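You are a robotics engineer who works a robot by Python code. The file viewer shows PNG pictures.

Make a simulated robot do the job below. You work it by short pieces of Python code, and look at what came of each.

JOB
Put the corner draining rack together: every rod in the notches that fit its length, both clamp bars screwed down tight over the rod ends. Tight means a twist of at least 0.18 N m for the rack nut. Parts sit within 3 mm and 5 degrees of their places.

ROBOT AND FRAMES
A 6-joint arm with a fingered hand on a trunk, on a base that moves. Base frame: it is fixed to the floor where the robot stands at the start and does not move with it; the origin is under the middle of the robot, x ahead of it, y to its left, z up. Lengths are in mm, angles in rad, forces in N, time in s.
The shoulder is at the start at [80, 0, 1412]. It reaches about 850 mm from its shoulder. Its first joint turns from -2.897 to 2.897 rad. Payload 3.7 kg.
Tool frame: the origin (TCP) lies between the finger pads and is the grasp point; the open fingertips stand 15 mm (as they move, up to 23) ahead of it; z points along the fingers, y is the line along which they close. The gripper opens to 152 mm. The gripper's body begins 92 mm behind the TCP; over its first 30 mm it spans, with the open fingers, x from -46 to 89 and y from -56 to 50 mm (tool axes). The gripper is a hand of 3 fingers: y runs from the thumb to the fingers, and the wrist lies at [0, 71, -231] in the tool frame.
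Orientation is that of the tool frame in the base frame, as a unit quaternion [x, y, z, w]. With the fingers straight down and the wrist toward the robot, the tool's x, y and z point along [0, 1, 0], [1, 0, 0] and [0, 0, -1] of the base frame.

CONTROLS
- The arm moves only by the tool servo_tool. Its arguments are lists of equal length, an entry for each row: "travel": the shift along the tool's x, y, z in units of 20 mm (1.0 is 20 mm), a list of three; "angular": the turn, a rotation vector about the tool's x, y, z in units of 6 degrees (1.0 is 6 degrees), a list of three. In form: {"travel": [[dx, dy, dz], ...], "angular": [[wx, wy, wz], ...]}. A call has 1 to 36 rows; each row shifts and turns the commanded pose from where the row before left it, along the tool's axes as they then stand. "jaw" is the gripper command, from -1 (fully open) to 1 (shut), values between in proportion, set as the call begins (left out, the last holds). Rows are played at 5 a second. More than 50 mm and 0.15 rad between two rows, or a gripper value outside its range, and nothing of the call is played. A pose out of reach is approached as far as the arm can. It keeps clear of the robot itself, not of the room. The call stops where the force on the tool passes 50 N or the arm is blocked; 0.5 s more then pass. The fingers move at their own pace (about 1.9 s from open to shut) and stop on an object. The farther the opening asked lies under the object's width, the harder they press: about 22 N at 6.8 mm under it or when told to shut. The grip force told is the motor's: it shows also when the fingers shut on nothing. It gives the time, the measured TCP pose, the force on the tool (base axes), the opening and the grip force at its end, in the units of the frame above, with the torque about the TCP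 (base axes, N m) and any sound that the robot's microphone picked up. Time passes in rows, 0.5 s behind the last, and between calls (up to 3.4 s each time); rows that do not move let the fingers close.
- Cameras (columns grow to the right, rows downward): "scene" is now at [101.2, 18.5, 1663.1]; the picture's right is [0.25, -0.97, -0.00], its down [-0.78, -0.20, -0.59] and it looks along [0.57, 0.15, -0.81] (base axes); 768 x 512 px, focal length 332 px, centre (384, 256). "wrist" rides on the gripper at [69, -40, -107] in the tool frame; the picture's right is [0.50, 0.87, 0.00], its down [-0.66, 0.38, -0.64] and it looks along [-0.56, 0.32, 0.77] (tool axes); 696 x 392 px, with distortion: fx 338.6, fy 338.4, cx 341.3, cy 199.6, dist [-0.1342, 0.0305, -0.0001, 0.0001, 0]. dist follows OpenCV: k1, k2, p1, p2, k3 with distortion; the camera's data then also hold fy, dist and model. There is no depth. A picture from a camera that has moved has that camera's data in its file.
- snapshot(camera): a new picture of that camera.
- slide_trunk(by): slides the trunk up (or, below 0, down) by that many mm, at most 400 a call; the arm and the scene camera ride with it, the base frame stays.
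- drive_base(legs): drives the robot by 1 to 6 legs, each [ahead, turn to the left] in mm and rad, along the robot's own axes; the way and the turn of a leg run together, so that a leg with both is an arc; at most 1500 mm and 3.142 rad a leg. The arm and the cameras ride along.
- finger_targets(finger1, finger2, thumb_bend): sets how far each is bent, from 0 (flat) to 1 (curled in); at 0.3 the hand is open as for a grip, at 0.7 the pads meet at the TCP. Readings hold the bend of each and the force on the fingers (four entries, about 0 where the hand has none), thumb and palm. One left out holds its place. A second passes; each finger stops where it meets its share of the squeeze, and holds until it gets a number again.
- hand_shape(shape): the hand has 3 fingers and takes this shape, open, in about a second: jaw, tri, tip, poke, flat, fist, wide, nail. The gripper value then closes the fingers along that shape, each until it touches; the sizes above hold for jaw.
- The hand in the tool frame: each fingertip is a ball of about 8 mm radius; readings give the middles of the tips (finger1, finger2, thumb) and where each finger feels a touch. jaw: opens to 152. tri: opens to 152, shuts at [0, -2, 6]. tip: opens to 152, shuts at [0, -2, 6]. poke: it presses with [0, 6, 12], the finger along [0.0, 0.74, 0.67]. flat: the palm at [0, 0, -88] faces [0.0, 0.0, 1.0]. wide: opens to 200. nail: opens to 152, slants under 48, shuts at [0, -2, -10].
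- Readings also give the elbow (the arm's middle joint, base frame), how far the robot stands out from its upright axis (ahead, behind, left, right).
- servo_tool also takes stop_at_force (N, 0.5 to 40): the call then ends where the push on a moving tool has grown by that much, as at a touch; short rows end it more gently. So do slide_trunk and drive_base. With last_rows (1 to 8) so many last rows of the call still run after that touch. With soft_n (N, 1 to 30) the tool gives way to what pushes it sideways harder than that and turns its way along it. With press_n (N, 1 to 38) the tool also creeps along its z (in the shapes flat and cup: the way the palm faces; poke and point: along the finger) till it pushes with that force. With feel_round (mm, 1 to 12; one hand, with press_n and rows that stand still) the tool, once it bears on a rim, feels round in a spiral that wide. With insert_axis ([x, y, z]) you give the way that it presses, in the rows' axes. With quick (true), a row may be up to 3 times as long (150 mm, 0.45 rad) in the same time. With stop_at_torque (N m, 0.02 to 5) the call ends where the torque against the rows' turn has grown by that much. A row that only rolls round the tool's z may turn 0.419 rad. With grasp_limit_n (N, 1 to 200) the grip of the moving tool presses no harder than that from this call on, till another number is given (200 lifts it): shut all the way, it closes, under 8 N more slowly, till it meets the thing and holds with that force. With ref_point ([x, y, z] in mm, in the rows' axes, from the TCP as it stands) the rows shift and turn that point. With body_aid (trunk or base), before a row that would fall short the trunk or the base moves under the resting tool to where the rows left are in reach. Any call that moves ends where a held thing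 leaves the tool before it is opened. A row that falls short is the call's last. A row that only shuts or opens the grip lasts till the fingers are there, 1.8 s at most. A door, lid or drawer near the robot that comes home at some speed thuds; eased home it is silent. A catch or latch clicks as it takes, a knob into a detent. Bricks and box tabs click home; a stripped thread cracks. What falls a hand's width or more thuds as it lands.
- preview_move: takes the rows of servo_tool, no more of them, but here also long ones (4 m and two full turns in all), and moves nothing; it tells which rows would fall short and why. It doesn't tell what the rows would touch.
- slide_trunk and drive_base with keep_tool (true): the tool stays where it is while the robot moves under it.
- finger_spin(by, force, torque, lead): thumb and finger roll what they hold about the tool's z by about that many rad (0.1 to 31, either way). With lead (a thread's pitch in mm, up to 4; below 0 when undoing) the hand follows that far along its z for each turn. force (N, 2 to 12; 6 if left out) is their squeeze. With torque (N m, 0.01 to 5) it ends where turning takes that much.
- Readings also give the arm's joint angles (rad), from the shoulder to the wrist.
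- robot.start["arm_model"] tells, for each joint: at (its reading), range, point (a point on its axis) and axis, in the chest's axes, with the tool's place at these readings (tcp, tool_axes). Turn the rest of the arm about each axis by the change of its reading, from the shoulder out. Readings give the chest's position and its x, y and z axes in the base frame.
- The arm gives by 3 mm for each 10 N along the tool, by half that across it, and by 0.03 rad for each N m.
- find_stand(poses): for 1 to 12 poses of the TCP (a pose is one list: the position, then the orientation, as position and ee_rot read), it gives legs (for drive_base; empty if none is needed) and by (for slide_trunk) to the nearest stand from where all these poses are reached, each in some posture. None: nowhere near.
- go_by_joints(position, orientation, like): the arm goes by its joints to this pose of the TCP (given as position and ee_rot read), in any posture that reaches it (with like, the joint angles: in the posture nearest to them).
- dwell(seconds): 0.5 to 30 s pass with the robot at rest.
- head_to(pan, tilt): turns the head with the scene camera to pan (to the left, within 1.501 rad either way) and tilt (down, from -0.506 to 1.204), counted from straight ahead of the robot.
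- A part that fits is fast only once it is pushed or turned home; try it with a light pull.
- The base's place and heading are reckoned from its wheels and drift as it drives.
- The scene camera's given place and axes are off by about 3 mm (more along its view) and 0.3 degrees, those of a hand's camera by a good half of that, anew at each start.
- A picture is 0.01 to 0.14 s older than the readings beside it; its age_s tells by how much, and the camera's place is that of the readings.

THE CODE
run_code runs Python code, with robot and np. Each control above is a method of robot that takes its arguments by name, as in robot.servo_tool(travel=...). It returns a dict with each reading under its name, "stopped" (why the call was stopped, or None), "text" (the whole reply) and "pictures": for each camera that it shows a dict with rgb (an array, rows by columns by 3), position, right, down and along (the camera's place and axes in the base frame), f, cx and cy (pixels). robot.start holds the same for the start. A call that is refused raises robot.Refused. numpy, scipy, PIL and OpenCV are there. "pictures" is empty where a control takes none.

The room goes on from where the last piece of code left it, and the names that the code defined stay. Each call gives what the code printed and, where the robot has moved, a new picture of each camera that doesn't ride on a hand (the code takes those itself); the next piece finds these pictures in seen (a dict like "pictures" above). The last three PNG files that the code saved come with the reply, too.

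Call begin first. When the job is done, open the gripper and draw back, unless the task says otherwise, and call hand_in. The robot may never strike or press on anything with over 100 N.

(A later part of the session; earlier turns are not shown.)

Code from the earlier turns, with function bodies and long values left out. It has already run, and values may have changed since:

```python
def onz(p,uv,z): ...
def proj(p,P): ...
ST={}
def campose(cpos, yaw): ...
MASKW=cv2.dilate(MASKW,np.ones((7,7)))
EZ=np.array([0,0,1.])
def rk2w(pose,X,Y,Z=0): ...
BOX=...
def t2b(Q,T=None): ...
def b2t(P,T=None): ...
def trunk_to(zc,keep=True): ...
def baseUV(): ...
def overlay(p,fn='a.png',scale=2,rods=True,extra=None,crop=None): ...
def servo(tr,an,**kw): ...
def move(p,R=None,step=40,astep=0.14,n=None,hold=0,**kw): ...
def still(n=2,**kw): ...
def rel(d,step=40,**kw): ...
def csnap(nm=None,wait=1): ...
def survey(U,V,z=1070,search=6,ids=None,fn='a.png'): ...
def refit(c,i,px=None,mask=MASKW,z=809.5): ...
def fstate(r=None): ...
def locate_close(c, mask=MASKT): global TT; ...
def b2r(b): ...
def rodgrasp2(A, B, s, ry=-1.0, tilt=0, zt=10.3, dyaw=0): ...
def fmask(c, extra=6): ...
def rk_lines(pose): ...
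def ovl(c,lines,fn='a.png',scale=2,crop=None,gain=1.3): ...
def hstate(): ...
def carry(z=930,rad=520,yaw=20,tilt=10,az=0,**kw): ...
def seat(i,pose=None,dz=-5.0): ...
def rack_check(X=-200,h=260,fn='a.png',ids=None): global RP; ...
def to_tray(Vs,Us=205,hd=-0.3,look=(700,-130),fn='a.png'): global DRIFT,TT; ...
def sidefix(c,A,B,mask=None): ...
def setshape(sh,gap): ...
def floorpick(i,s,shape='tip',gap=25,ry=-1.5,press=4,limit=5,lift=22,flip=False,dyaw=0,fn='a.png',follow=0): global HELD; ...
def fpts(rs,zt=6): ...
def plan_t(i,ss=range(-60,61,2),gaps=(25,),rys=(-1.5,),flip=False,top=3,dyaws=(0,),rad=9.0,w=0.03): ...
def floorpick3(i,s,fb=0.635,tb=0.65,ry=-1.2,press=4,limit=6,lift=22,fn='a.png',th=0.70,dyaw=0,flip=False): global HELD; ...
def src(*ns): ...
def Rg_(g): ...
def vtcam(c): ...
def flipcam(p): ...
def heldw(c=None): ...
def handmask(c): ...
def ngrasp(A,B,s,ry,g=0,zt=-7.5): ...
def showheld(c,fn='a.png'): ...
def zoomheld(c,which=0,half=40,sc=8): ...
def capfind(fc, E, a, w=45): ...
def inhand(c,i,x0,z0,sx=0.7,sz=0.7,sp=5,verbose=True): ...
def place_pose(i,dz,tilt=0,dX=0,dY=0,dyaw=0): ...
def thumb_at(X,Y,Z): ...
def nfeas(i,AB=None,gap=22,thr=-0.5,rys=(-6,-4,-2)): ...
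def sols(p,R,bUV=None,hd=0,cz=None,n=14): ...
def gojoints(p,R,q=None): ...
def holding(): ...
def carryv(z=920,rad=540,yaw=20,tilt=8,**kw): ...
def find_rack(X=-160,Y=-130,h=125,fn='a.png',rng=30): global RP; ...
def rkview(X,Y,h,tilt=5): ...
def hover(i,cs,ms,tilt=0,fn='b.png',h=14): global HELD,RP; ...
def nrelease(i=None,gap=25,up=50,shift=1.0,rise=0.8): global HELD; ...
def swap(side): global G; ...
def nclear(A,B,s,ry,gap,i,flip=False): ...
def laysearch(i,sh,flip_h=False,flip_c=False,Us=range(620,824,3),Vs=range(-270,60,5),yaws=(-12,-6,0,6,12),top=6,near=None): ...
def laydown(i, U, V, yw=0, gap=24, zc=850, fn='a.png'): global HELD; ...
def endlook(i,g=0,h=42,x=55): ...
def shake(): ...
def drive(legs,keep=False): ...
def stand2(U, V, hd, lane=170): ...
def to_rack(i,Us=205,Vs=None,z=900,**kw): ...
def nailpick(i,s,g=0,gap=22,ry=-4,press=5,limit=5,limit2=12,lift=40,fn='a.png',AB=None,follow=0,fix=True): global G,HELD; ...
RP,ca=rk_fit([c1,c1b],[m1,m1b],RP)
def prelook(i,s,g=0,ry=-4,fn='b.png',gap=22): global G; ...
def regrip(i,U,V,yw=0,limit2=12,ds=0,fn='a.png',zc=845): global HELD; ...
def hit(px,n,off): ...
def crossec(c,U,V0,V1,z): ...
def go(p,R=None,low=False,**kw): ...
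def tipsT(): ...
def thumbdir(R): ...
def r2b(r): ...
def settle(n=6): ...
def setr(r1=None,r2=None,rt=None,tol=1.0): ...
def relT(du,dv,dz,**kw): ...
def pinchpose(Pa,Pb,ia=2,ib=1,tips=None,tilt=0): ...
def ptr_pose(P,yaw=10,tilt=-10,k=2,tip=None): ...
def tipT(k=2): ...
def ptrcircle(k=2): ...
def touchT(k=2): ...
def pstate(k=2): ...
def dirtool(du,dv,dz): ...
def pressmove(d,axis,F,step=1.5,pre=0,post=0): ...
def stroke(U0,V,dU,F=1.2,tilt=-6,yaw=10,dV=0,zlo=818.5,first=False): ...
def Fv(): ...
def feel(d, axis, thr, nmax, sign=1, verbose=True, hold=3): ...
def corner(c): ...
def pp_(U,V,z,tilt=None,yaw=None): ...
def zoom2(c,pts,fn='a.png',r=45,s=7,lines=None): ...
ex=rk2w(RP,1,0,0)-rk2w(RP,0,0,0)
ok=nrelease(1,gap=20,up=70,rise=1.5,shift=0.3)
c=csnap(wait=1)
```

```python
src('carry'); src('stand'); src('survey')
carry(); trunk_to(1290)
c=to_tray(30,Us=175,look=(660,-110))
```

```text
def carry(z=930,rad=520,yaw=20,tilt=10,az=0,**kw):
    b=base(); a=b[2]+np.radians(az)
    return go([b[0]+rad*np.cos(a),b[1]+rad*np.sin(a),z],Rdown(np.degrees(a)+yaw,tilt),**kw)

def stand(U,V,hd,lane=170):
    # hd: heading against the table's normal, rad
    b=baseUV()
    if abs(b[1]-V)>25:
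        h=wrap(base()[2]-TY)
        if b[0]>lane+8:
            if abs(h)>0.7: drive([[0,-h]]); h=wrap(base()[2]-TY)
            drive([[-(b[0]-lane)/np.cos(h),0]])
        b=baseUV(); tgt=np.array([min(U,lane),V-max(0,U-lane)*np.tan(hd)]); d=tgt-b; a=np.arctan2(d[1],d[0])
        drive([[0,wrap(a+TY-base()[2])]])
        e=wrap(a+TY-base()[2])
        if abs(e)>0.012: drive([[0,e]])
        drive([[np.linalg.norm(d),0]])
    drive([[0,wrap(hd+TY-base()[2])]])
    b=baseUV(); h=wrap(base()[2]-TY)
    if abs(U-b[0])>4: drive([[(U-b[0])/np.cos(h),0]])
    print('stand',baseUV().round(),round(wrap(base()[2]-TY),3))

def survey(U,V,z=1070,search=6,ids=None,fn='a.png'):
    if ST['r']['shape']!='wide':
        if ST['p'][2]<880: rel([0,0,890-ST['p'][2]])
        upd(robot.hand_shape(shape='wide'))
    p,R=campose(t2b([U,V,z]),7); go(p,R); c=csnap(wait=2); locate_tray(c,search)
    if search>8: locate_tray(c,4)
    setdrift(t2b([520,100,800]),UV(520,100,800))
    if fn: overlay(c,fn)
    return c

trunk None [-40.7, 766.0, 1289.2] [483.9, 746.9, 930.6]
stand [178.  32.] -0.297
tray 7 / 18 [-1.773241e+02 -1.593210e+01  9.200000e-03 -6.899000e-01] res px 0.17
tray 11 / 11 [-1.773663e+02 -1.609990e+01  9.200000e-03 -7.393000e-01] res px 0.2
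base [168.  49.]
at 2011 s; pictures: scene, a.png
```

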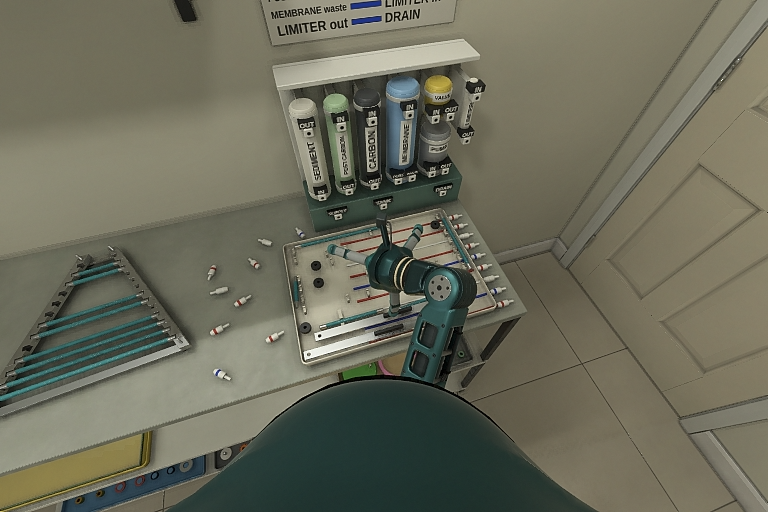

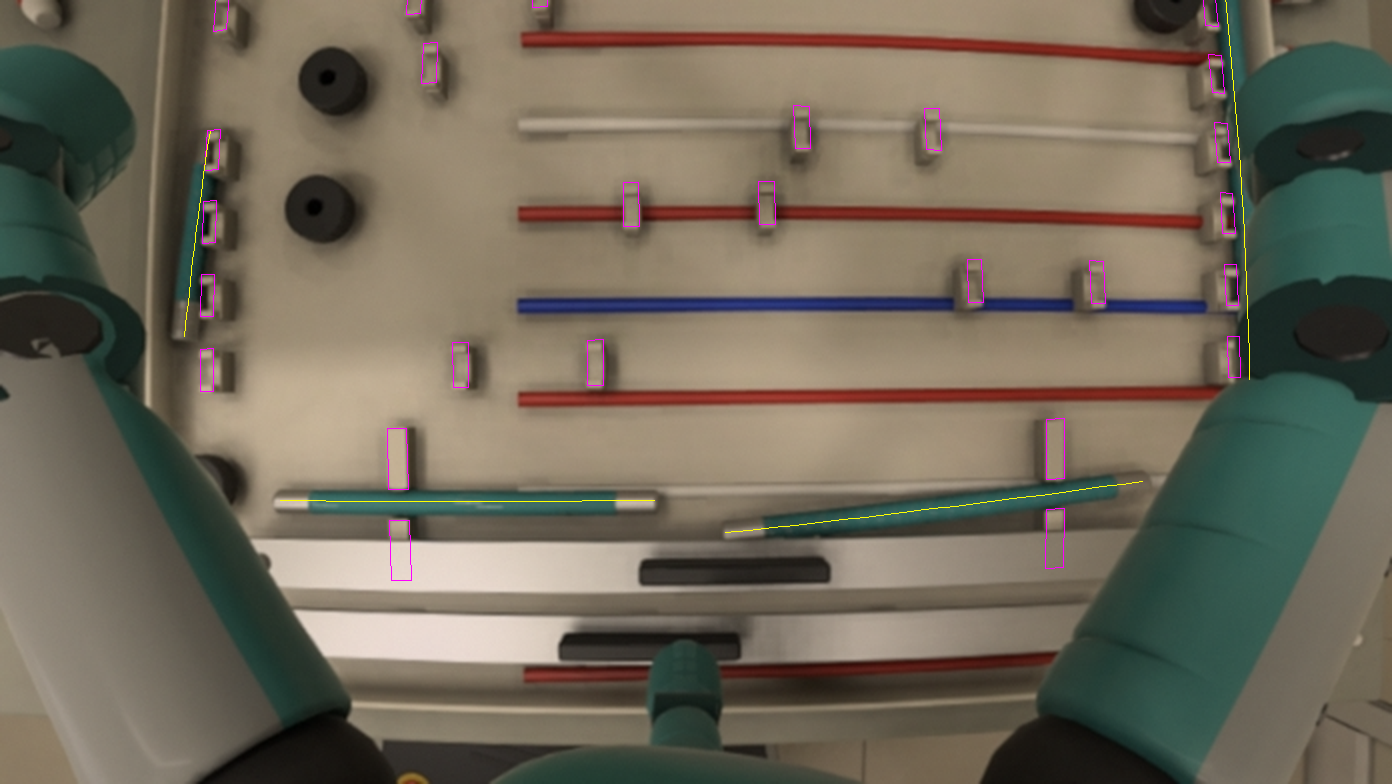

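```python
cb=[c]
for k,(U,V) in enumerate([(590,-10),(590,-200)]):
    p,R=campose(t2b([U,V,1070]),7); print(sols(p,R)); go(p,R); cc=csnap(wait=2); cb.append(cc); ovl(cc,[],'ab'[k]+'.png',gain=1.1)
```

```text
[([0.2, -0.15, 0.0, 2.44, 1.0, -1.53, 1.74], 0.13)]
[([0.72, 0.22, 0.0, 1.99, 1.3, -1.86, 1.51], 0.14)]
at 2015 s; pictures: scene, a.png, b.png
```

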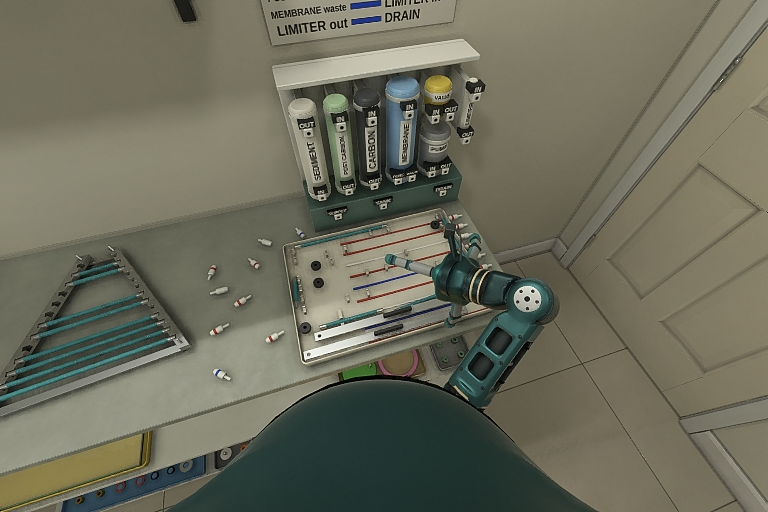

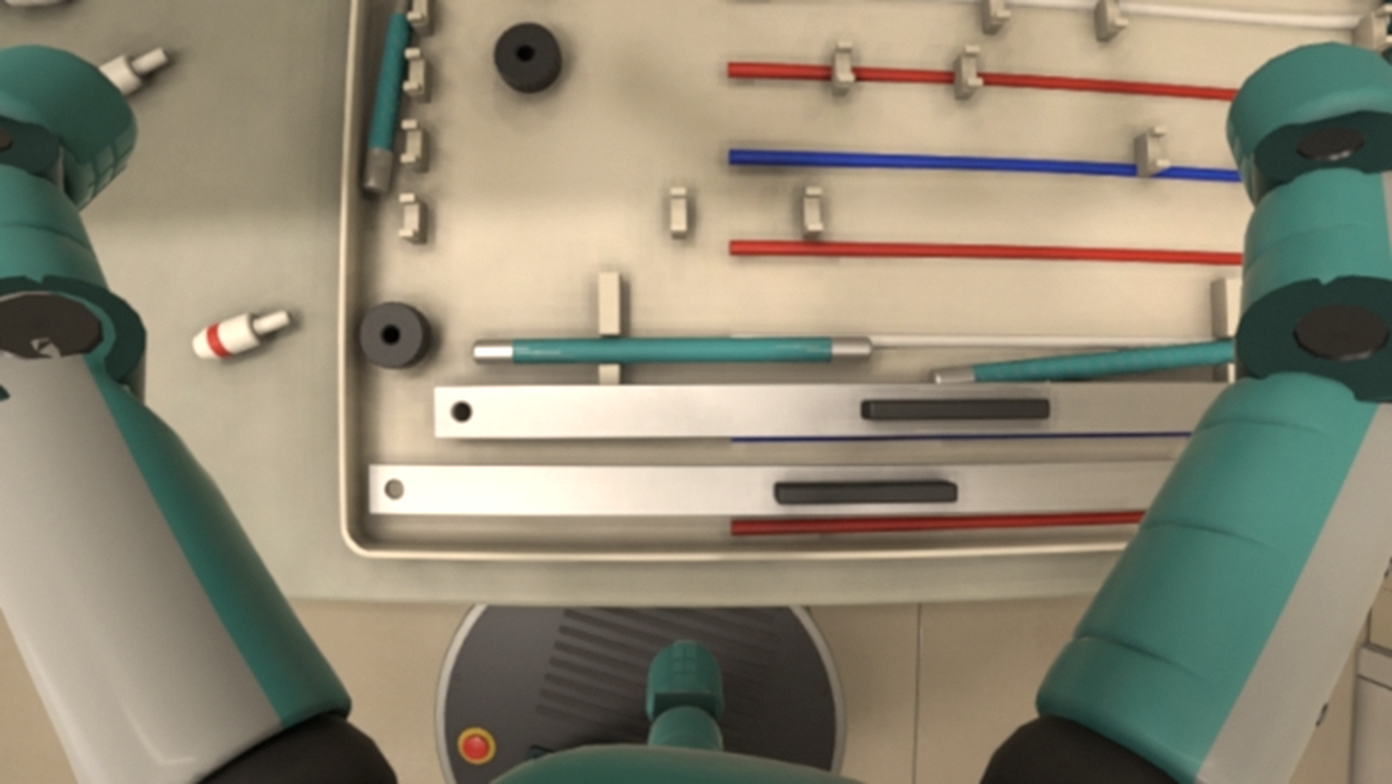

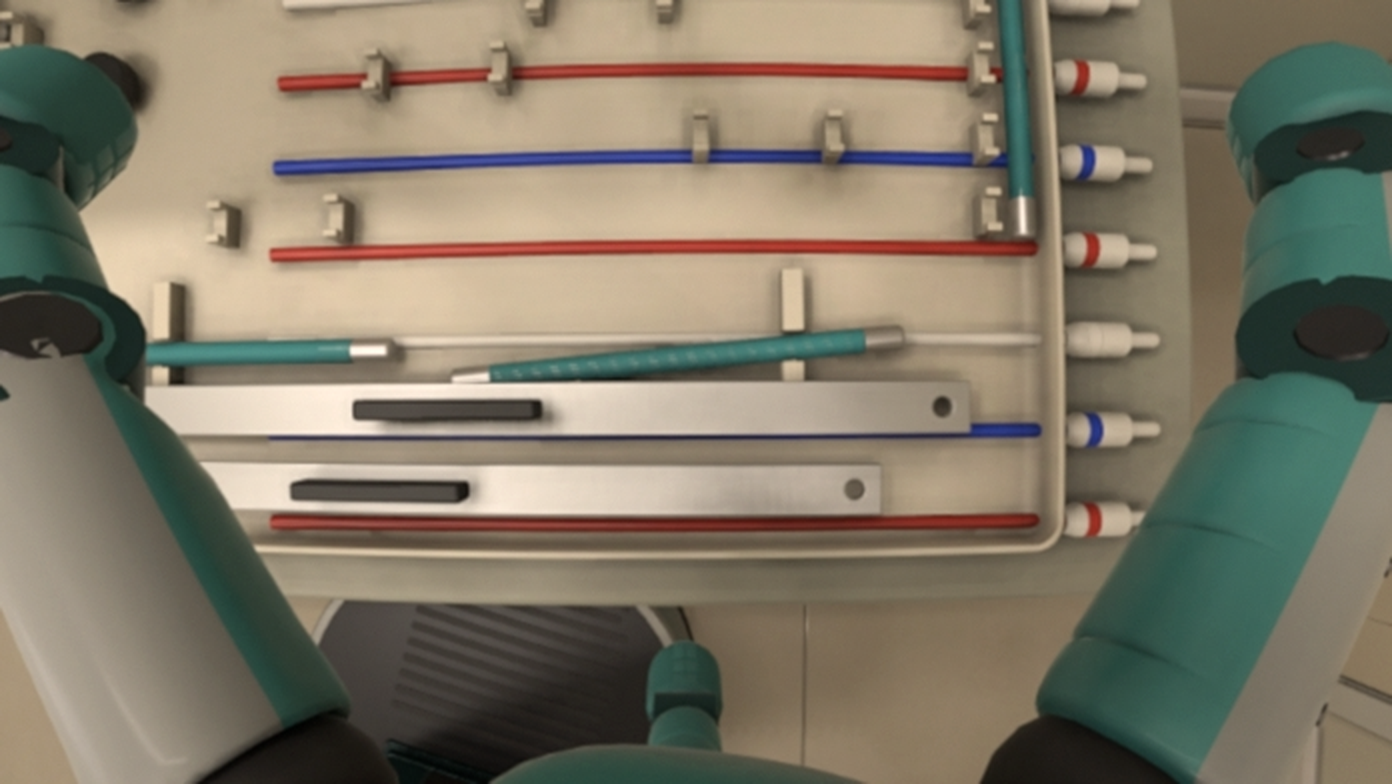

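```python
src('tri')
def T2(c1,u1,c2,u2):
    X=[]
    Ms=np.zeros((3,3)); b=np.zeros(3)
    for c,u in((c1,u1),(c2,u2)):
        u=(np.array(u,float)+0.5)/2-0.5; P=onz(c,u,800); d=P-c['position']; d/=np.linalg.norm(d); M=np.eye(3)-np.outer(d,d); Ms+=M; b+=M@c['position']
    return np.linalg.solve(Ms,b)
def O2(c,u,z): return onz(c,(np.array(u,float)+0.5)/2-0.5,z)
a_,b_=cb[1],cb[2]
print('h1 top L',b2t(T2(a_,(869,409),b_,(353,410))).round(1),'R',b2t(T2(a_,(1049,408),b_,(533,410))).round(1))
print('h2 top L',b2t(T2(a_,(781,493),b_,(290,492))).round(1),'R',b2t(T2(a_,(957,492),b_,(461,492))).round(1))
print('bar1',b2t(O2(a_,(461,411),817)).round(1),b2t(O2(b_,(942,406),817)).round(1))
print('bar2',b2t(O2(a_,(394,488),807)).round(1),b2t(O2(b_,(854,488),807)).round(1))
print('nutC',b2t(O2(a_,(391,334),817.6)).round(1),'nB',b2t(O2(a_,(525,53),817.6)).round(1))
print('w',b2t(O2(a_,(960,399),835)).round(1),b2t(O2(a_,(960,419),835)).round(1))
for i in (3,4,0,5): refit(cb,i)
```

```text
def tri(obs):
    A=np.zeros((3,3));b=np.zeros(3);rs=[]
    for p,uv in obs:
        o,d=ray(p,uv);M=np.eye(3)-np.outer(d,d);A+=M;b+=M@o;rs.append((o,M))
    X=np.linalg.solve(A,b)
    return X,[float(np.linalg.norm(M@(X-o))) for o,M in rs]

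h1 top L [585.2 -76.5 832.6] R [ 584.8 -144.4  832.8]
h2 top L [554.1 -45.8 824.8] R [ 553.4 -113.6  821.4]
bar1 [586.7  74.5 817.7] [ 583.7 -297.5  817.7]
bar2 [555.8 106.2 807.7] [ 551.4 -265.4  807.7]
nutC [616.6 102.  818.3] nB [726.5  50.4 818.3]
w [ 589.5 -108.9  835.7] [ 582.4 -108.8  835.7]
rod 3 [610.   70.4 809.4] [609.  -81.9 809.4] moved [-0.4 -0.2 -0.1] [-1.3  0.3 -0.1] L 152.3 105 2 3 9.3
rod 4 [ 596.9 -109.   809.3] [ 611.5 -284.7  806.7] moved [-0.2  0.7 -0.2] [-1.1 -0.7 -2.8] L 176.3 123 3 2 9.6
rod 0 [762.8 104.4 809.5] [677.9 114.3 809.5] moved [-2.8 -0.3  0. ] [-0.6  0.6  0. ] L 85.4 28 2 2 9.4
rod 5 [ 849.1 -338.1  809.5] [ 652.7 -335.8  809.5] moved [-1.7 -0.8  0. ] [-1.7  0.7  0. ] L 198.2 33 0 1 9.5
at 2015 s; pictures: none, as the robot has not moved
```

```python
p,R=campose(t2b([640,-80,1075]),7); go(p,R)
drive([[48,0]]); print(baseUV())
cg=[]
for k,(U,V) in enumerate([(790,-60),(790,-190)]):
    cg.append(survey(U,V,search=10,fn=None))
refit(cg,8)
def zoomT(c,P,fn='a.png',r=50,s=8,lines=None,rods=True,gain=1.3):
    cc=dict(c); cc['rgb']=np.clip(c['rgb']*gain,0,255).astype(np.uint8); u=proj(c,t2b(np.array(P,float)))
    overlay(cc,fn,s,rods=rods,extra=lines,crop=(int(u[0]-r*1.5),int(u[1]-r),int(u[0]+r*1.5),int(u[1]+r)))
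wall=[[t2b([866.,v,822]) for v in np.linspace(-340,115,40)]]
zoomT(cg[1],[850,-160,815],'a.png',lines=wall); zoomT(cg[0],[850,85,815],'b.png',lines=wall)
print([b for b in BOX if abs(b[0]-834)<5])
```

```text
[213.83728659  34.43362953]
tray 8 / 11 [-1.774376e+02 -1.599750e+01  1.000000e-02 -1.327000e-01] res px 0.21
tray 8 / 8 [-1.77429e+02 -1.59911e+01  1.01000e-02 -1.42600e-01] res px 0.17
tray 13 / 14 [-1.773651e+02 -1.717800e+01  9.200000e-03  3.883000e-01] res px 0.15
tray 13 / 13 [-1.773021e+02 -1.712440e+01  9.000000e-03  4.707000e-01] res px 0.17
rod 8 [860.9  90.  809.5] [ 860.3 -172.4  809.5] moved [-0.6  1.1  0. ] [-0.2  0.6  0. ] L 262.4 72 1 2 9.0
[(835.0, 852.0, np.float64(93.21999999999998), np.float64(99.21999999999998), 818.7), (835.0, 852.0, np.float64(-122.78), np.float64(-116.78), 818.7), (835.0, 852.0, np.float64(-174.26), np.float64(-168.26), 818.7), (835.0, 852.0, np.float64(-323.65999999999997), np.float64(-317.65999999999997), 818.7)]
at 2022 s; pictures: scene, a.png, b.png
```

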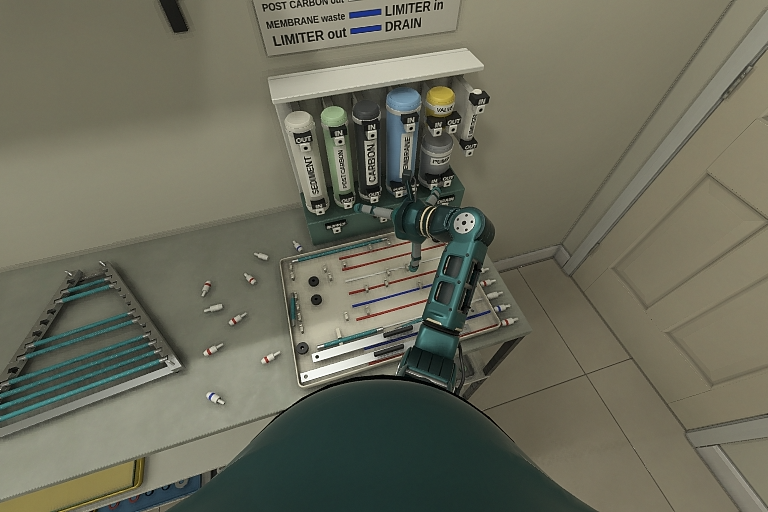

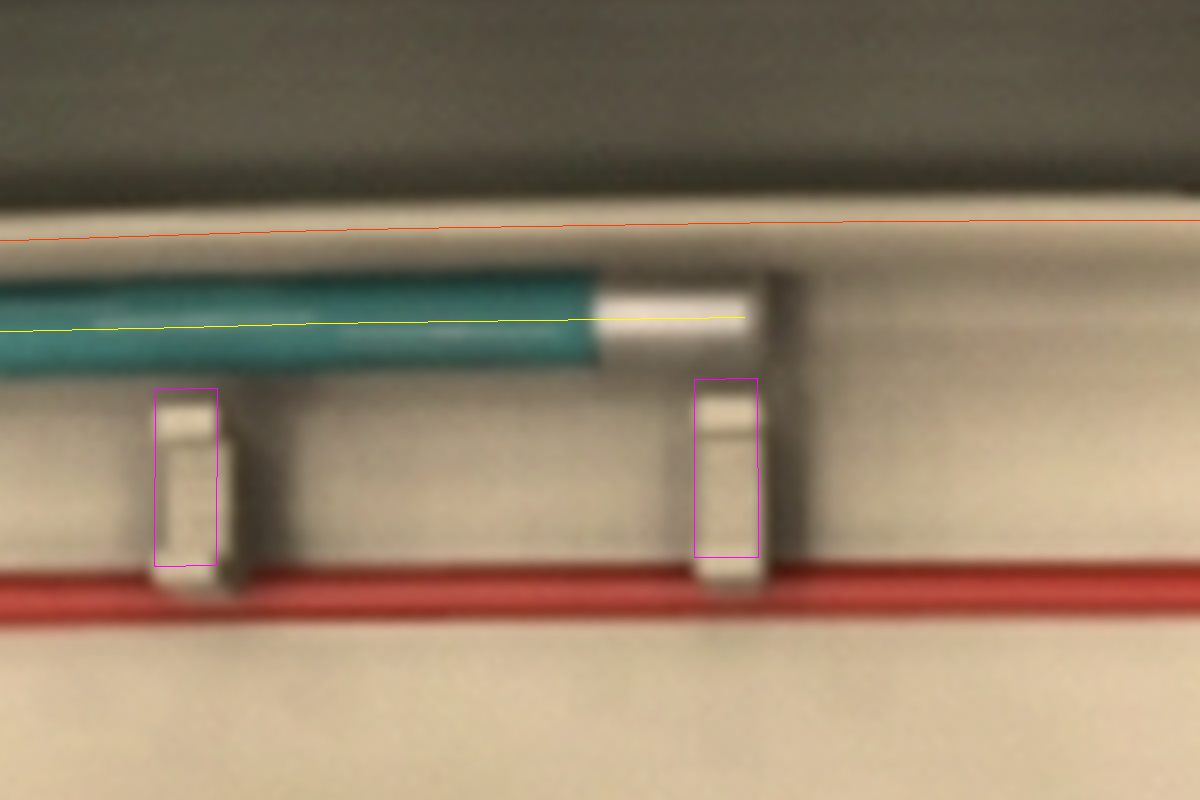

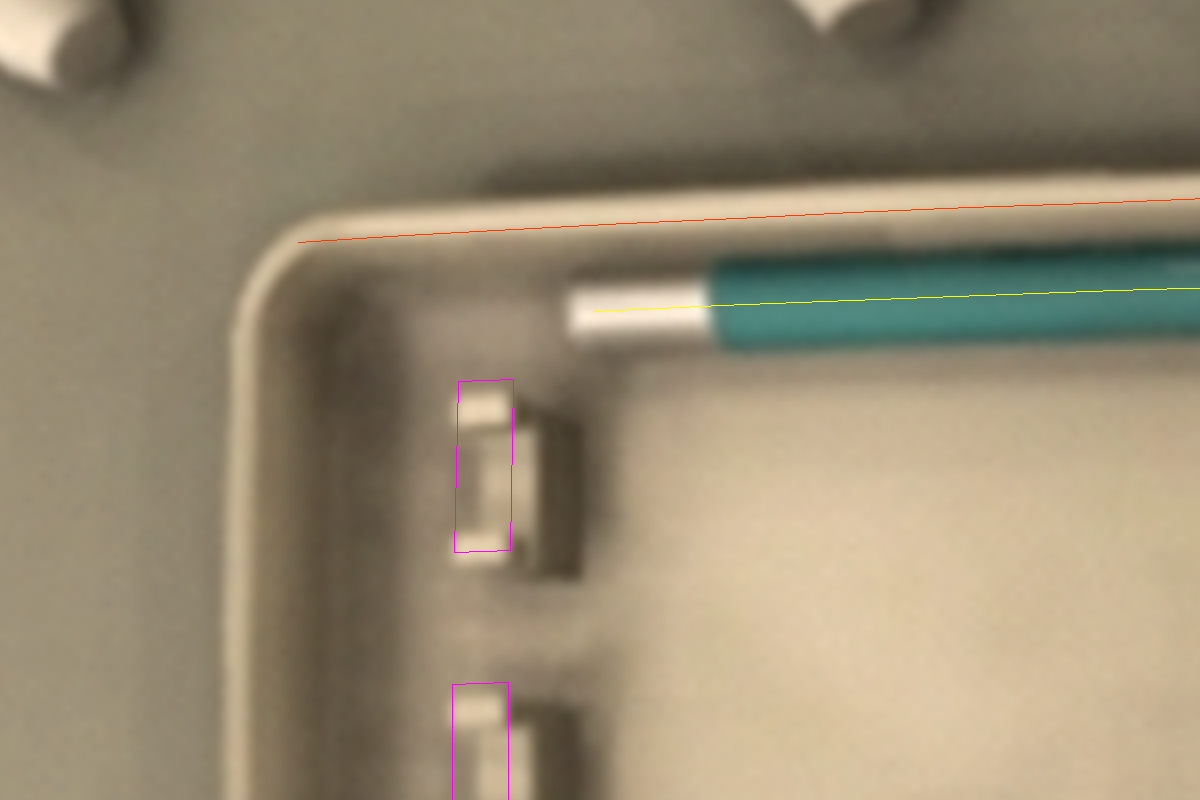

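```python
still(2,jaw=-1,grasp_limit_n=200); tp=settle(); print(tp)
TL=-23; YW=0
p,R=pp_(820,-192,900); print(sols(p,R),sols(*pp_(858,-150,810)))
go(p,R); go(*pp_(848,-192,850)); c=csnap(wait=2); locate_close(c,MASKW); tp=settle()
move(*pp_(852,-192,830),step=8); move(*pp_(852,-192,814),step=3,stop_at_force=3); still(3); pstate()
c=csnap(wait=0); overlay(c,'a.png')
```

```text
[[  93.9   53.7   -9.5]
 [ -92.9   53.7   -7.5]
 [   0.3 -108.4  -11.2]]
[([0.13, 0.75, 0.0, 1.39, 0.13, -1.86, 2.76], 0.14)] [([0.02, 0.73, 0.0, 1.06, 0.09, -1.51, 2.82], 0.18)]
close fix 9 [2.2  0.82 0.   0.6 ]
tip [ 852.5 -192.2  813.7] touch None F(U,V,z) [-0.3  0.   0.2] ff 0.0
at 2032 s; pictures: scene, a.png
```

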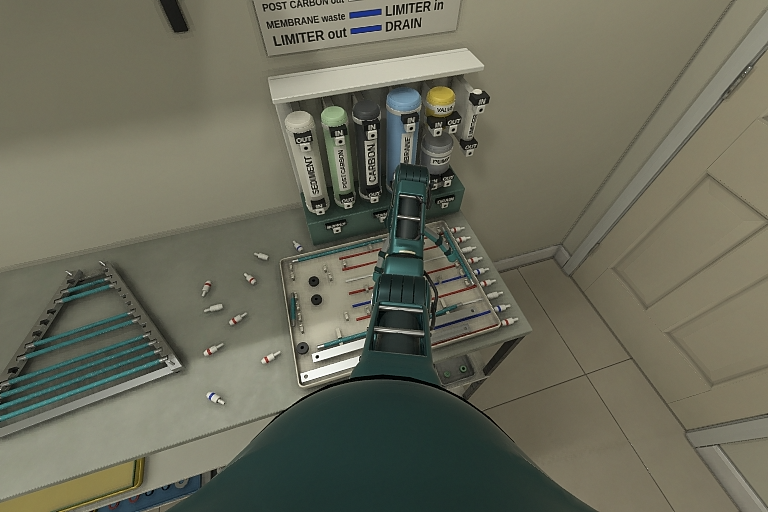

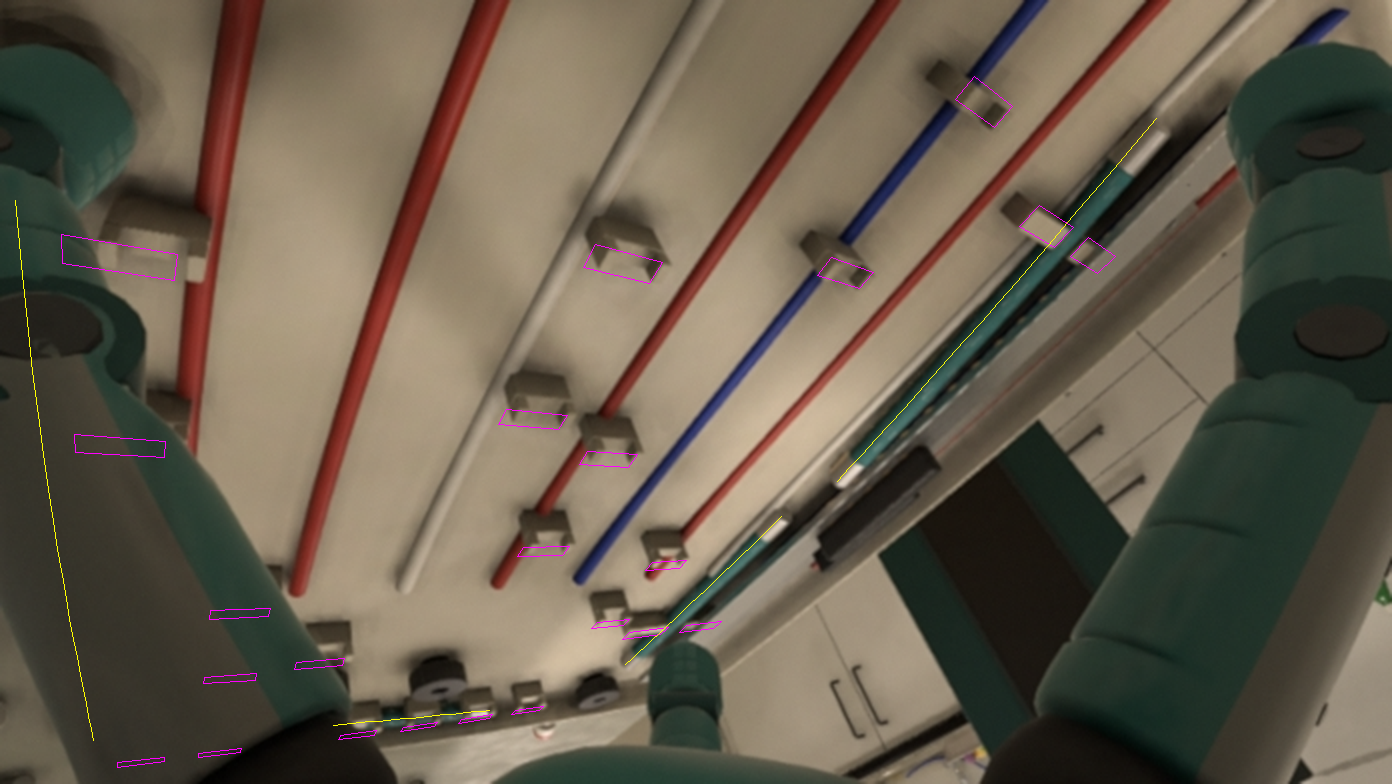

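```python
feel((0,0,-0.7),2,0.8,10); zf=tipT()[2]; relT(0,0,2.0,hold=3); pstate()
feel((0.7,0,0),0,0.8,14,sign=-1); uw=tipT()[0]
relT(-1,0,0,hold=3); pstate(); print(zf,uw)
```

```text
tip [ 853.1 -192.1  811.3] touch [ 857.6 -191.8  802.6] F(U,V,z) [0.1 0.1 1.6] ff 1.6 
tip [ 852.6 -191.8  812.3] touch None F(U,V,z) [ 0.1  0.  -0. ] ff 0.0 
tip [ 853.4 -192.3  812. ] touch [ 864.  -191.9  821.6] F(U,V,z) [-1.  -0.1  0.4] ff 0.8 
tip [ 852.4 -192.4  812.1] touch [ 863.3 -192.1  821.7] F(U,V,z) [-1.  -0.1  0. ] ff 0.8 
811.3 853.4
at 2042 s; pictures: scene
```

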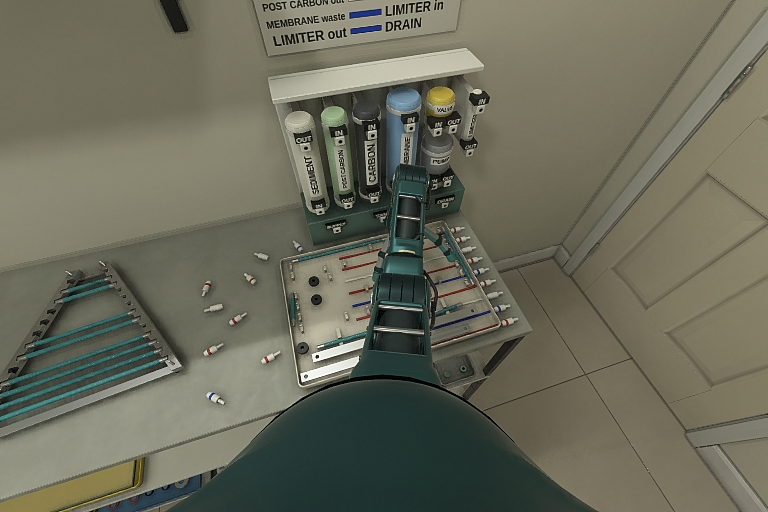

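```python
relT(-3,0,0,hold=1); relT(0,0,20,step=5); TL=-8; tp=settle()
move(*pp_(851,-192,835),step=10,astep=0.06,hold=2); print(tipsT().round(1))
move(*pp_(853,-192,814),step=3,stop_at_force=3); still(3); pstate(); print(tipsT().round(1), ST['r']['finger forces'])
feel((0,0,-0.7),2,0.8,10); zf=tipT()[2]; relT(0,0,2.0,hold=3); pstate()
feel((0.7,0,0),0,0.8,14,sign=-1); uw=tipT()[0]
relT(-1,0,0,hold=3); pstate(); print(zf,uw)
```

```text
[[ 689.4 -286.4  856. ]
 [ 689.1  -99.6  853.7]
 [ 851.2 -192.1  834. ]]
tip [ 853.  -192.3  813.4] touch None F(U,V,z) [0.1 0.1 0.3] ff 0.0 
[[ 691.2 -286.8  835.3]
 [ 690.8 -100.   833.1]
 [ 853.  -192.3  813.4]] [0.1, 0.0, 0.0, 0.0, 0.0, 0.0]
tip [ 852.3 -192.3  810.3] touch [ 853.8 -192.8  803. ] F(U,V,z) [-0.1  0.   1.3] ff 1.5 
tip [ 851.6 -192.4  812.3] touch None F(U,V,z) [0.2 0.1 0.4] ff 0.3 
tip [ 855.8 -192.9  811. ] touch [ 864.8 -192.9  813.6] F(U,V,z) [-0.7 -0.3 -0. ] ff 1.4 
tip [ 856.4 -192.5  811.8] touch [ 863.6 -193.7  811.1] F(U,V,z) [-1.9  0.1 -0.1] ff 2.2 
810.3 855.8
at 2066 s; pictures: scene
```

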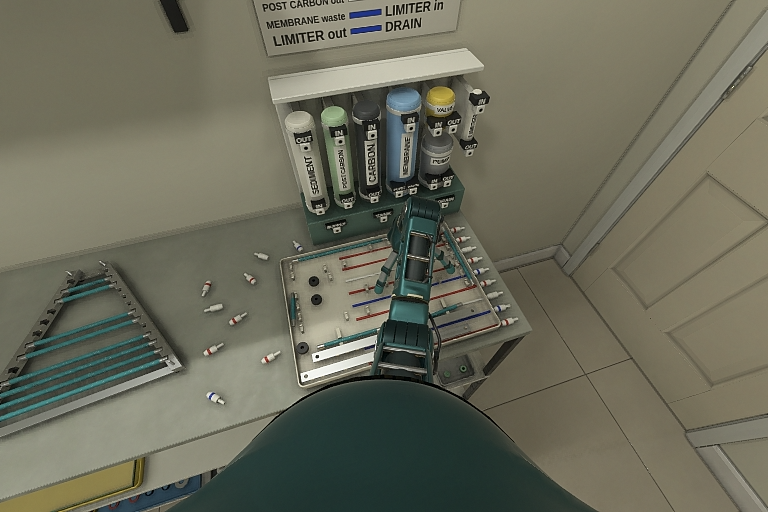

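```python
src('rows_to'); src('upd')
def nud(du,dv,dz,step=1.0,hold=3,**kw):
    d=np.array([du,dv,dz],float); n=max(1,int(np.ceil(np.linalg.norm(d)/step))); tr=[(dirtool(*d)/n/20).tolist()]*n+[[0,0,0]]*hold
    for i in range(0,len(tr),36):
        r=servo(tr[i:i+36],[[0,0,0]]*len(tr[i:i+36]),**kw)
        if r['stopped'] or 'stopped in' in r['text']: break
    return r
for k in range(5):
    nud(-0.4,0,0,hold=4); pstate()
    if Fv()[0]>-0.35: break
```

```text
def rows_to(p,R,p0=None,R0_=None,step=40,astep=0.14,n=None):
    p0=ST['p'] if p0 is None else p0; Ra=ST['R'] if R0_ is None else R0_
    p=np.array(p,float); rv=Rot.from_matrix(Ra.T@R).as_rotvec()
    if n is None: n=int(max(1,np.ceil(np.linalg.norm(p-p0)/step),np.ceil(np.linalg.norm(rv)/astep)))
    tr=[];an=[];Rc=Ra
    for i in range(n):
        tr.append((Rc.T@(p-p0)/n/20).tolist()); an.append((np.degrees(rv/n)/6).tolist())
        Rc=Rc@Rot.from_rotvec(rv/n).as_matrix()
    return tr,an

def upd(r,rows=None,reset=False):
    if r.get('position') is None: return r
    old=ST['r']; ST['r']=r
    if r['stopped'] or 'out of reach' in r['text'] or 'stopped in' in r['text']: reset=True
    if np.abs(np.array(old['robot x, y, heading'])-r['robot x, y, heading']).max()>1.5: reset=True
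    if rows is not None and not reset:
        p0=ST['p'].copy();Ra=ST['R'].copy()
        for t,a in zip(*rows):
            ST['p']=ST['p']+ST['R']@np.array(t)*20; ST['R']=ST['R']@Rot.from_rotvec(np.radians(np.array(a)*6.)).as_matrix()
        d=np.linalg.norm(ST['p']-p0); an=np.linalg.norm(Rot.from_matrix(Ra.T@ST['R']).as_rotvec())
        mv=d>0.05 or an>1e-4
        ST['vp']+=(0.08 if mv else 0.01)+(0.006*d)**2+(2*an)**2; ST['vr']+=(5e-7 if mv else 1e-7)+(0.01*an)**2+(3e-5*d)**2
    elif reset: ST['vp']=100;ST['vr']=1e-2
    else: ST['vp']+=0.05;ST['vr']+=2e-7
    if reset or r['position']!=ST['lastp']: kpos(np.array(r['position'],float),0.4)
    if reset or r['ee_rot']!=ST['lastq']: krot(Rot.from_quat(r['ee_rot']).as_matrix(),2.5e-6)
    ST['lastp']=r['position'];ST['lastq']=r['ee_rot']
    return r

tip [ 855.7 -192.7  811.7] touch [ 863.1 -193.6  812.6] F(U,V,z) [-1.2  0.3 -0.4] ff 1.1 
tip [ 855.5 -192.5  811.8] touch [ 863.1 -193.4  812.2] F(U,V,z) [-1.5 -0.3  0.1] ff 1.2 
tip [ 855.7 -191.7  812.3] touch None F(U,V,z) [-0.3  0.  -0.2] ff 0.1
at 2069 s; pictures: scene
```

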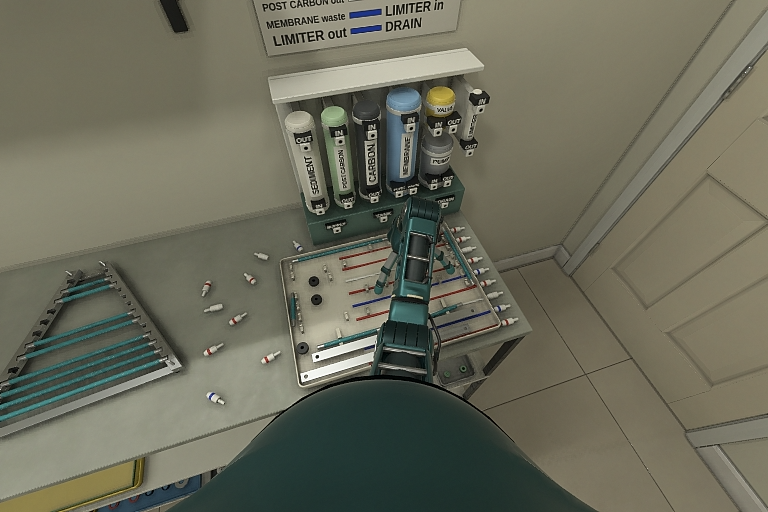

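```python
def creep(d,n,fmax=1.5,hold=3,every=1):
    for k in range(n):
        nud(*d,step=1.0,hold=hold); F=Fv()
        if k%every==0 or np.linalg.norm(F)>fmax: pstate()
        if np.linalg.norm(F)>fmax: return False
    return True
creep((0,3,0),2); creep((0,2,0),14)
c=csnap(wait=0); ovl(c,[],'a.png',scale=1,gain=1.5)
```

```text
tip [ 855.3 -189.6  812.2] touch None F(U,V,z) [ 0.2  0.3 -0.2] ff 0.1 
tip [ 855.5 -186.5  812.2] touch None F(U,V,z) [ 0.1  0.3 -0.3] ff 0.1 
tip [ 855.3 -184.3  811.9] touch None F(U,V,z) [0.1 0.  0.2] ff 0.1 
tip [ 855.4 -182.5  811.5] touch None F(U,V,z) [ 0.1 -0.3  0. ] ff 0.0 
tip [ 855.1 -179.9  811.8] touch None F(U,V,z) [0.1 0.1 0. ] ff 0.3 
tip [ 855.6 -178.1  812.1] touch [ 852.5 -172.6  813.1] F(U,V,z) [ 0.5 -0.4 -0.2] ff 0.5 
tip [ 855.6 -176.8  811.2] touch [ 849.4 -173.2  815. ] F(U,V,z) [ 1.1 -1.4 -0.3] ff 1.5
at 2078 s; pictures: scene, a.png
```

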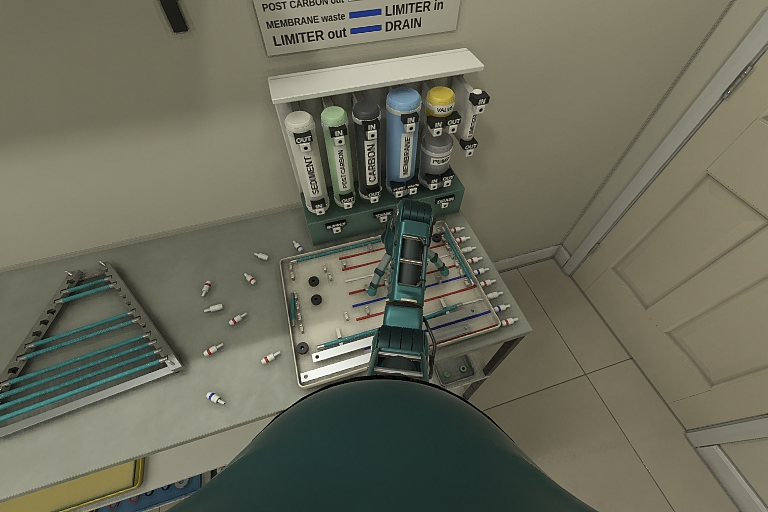

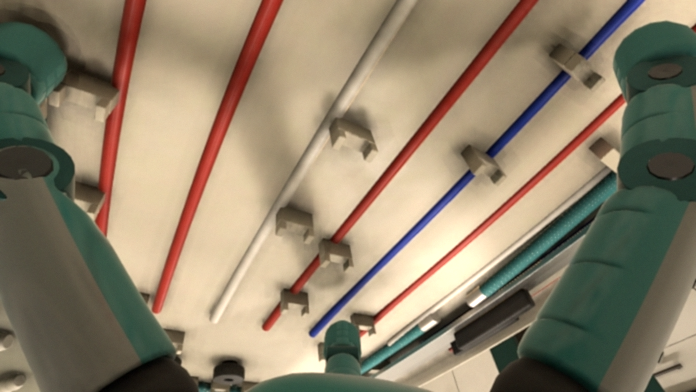

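```python
nud(0,-6,0,step=2,hold=1); nud(-3,0,0,hold=0); nud(0,0,60,step=8,hold=0); rel([0,0,20]); relT(-60,0,40)
c1=survey(800,20,search=8,fn=None); refit(c1,8)
c2=survey(840,130,search=8,fn=None); refit([c1,c2],8)
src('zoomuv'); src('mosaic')
ovl(c1,[],'a.png'); ovl(c2,[],'b.png')
```

```text
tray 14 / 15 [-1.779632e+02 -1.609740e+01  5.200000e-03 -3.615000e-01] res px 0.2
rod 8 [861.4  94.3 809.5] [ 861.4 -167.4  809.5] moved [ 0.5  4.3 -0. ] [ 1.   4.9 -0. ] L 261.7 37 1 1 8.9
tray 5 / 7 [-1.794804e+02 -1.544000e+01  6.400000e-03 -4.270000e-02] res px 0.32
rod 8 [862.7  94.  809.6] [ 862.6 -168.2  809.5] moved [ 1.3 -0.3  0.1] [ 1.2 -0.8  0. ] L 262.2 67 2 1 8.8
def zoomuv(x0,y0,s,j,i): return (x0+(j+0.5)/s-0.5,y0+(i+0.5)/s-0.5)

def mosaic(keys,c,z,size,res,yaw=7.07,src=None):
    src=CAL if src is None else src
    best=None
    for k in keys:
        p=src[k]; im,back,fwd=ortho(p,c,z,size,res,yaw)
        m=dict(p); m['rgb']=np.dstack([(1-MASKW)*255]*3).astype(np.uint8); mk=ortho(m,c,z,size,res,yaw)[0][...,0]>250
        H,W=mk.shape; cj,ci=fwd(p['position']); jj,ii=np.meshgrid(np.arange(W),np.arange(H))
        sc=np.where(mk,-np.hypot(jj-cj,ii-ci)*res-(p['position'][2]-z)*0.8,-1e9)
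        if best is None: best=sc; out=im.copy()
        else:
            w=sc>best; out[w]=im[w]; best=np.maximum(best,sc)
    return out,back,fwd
at 2087 s; pictures: scene, a.png, b.png
```

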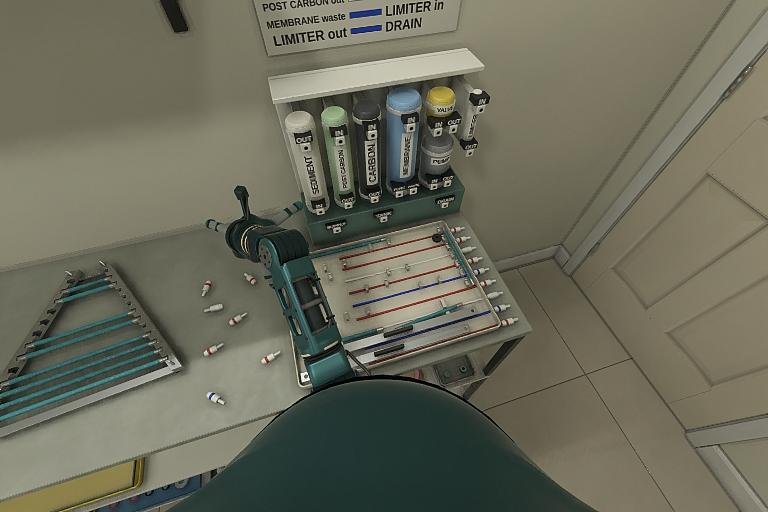

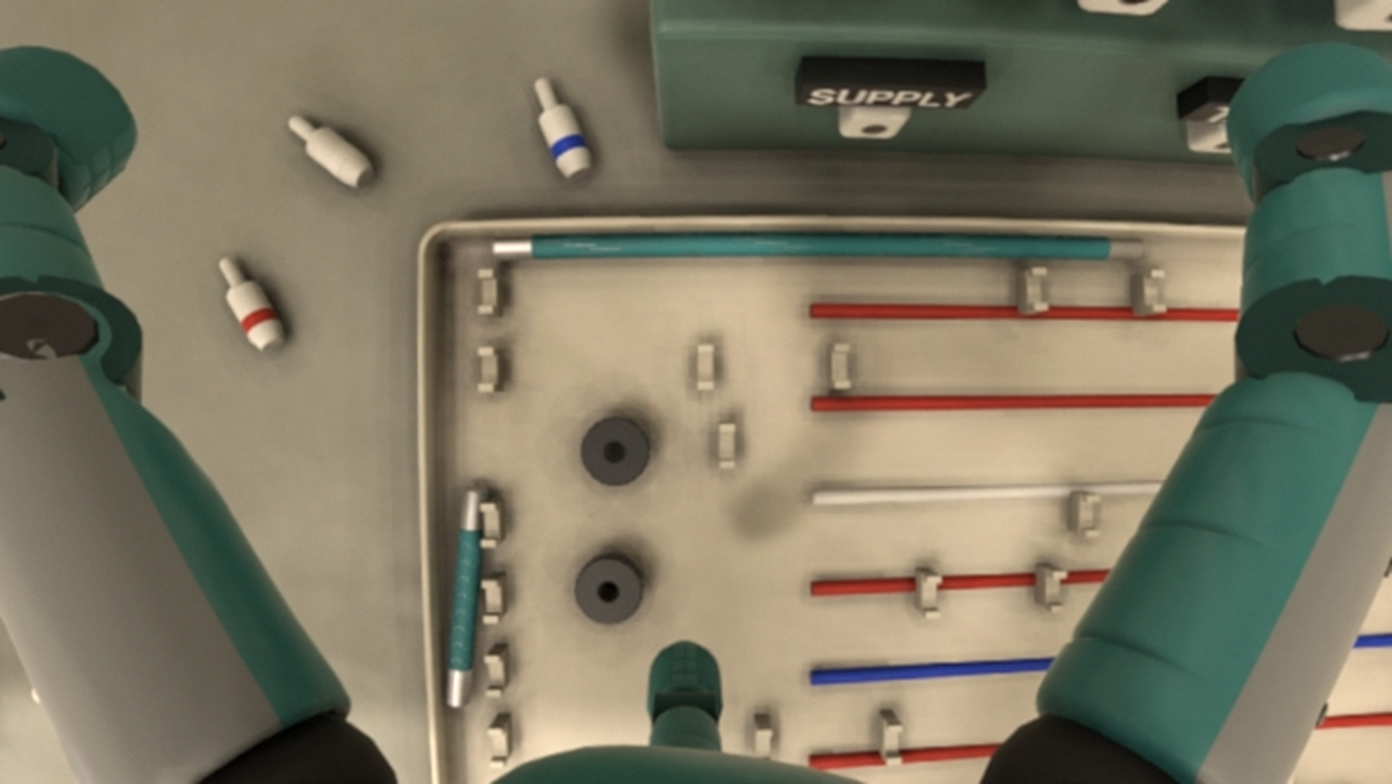

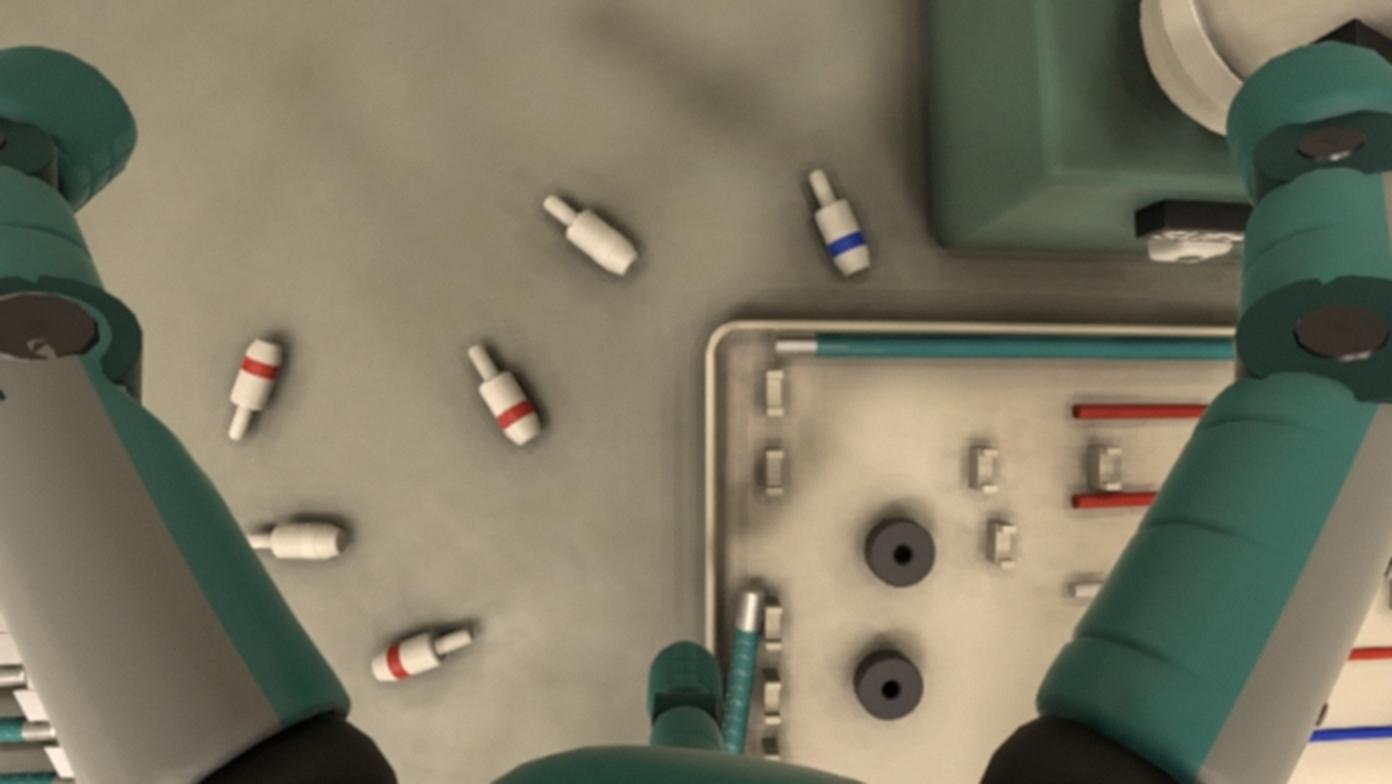

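```python
c=survey(660,-100,search=8,fn=None)
BAR={1:[np.array([586.7,74.5,817.7]),np.array([583.7,-297.5,817.7])],2:[np.array([555.8,106.2,807.7]),np.array([551.4,-265.4,807.7])]}
def bargrasp(A,B,zt=17.5,ry=-2,g=0):
    p,R=rodgrasp2(A,B,0,ry,zt=zt); return p,R@Rg_(g).T
A,B=[t2b(P) for P in BAR[1]]; pg,Rg=bargrasp(A,B)
print(sols(pg,Rg),sols(pg+[0,0,100],Rg))
go(pg+[0,0,110],Rg); G=0; setshape('tip',24); print(ST['r']['fingertips'])
go(pg+[0,0,40],Rg); c=csnap(wait=2); locate_close(c,fmask(c))
def barlines(A,B):
    a=(B-A)/np.linalg.norm(B-A); n=np.cross(EZ,a); n/=np.linalg.norm(n); up=np.cross(a,n); C=(A+B)/2; ts=np.linspace(-1,1,40); out=[]
    for s in(-1,1): out.append([C+a*197*t+n*10*s for t in ts]); out.append([C+a*197*s+n*10*t for t in(-1,1)]); out.append([C+a*34*t+n*3.7*s+up*15.5 for t in ts]); out.append([C+a*34*s+n*3.7*t+up*15.5 for t in(-1,1)])
    for P in(A,B): out.append([P+4*(a*np.cos(t)+n*np.sin(t)) for t in np.linspace(0,6.3,16)])
    return out
ovl(c,barlines(*[t2b(P) for P in BAR[1]])+barlines(*[t2b(P) for P in BAR[2]]),'a.png',gain=1.1)
```

```text
tray 12 / 17 [-1.776846e+02 -1.686920e+01  1.010000e-02 -4.378000e-01] res px 0.29
[([0.21, -0.04, 0.0, 2.21, 0.32, -1.54, 2.73], 0.28)] [([0.21, 0.17, 0.0, 2.43, 0.35, -1.95, 2.87], 0.06)]
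[[16.6, 10.0, 5.9], [-16.9, 10.0, 6.5], [-0.2, -20.2, 6.0]]
close fix 4 [-0.65  0.84  0.   -0.11]
at 2098 s; pictures: scene, a.png
```

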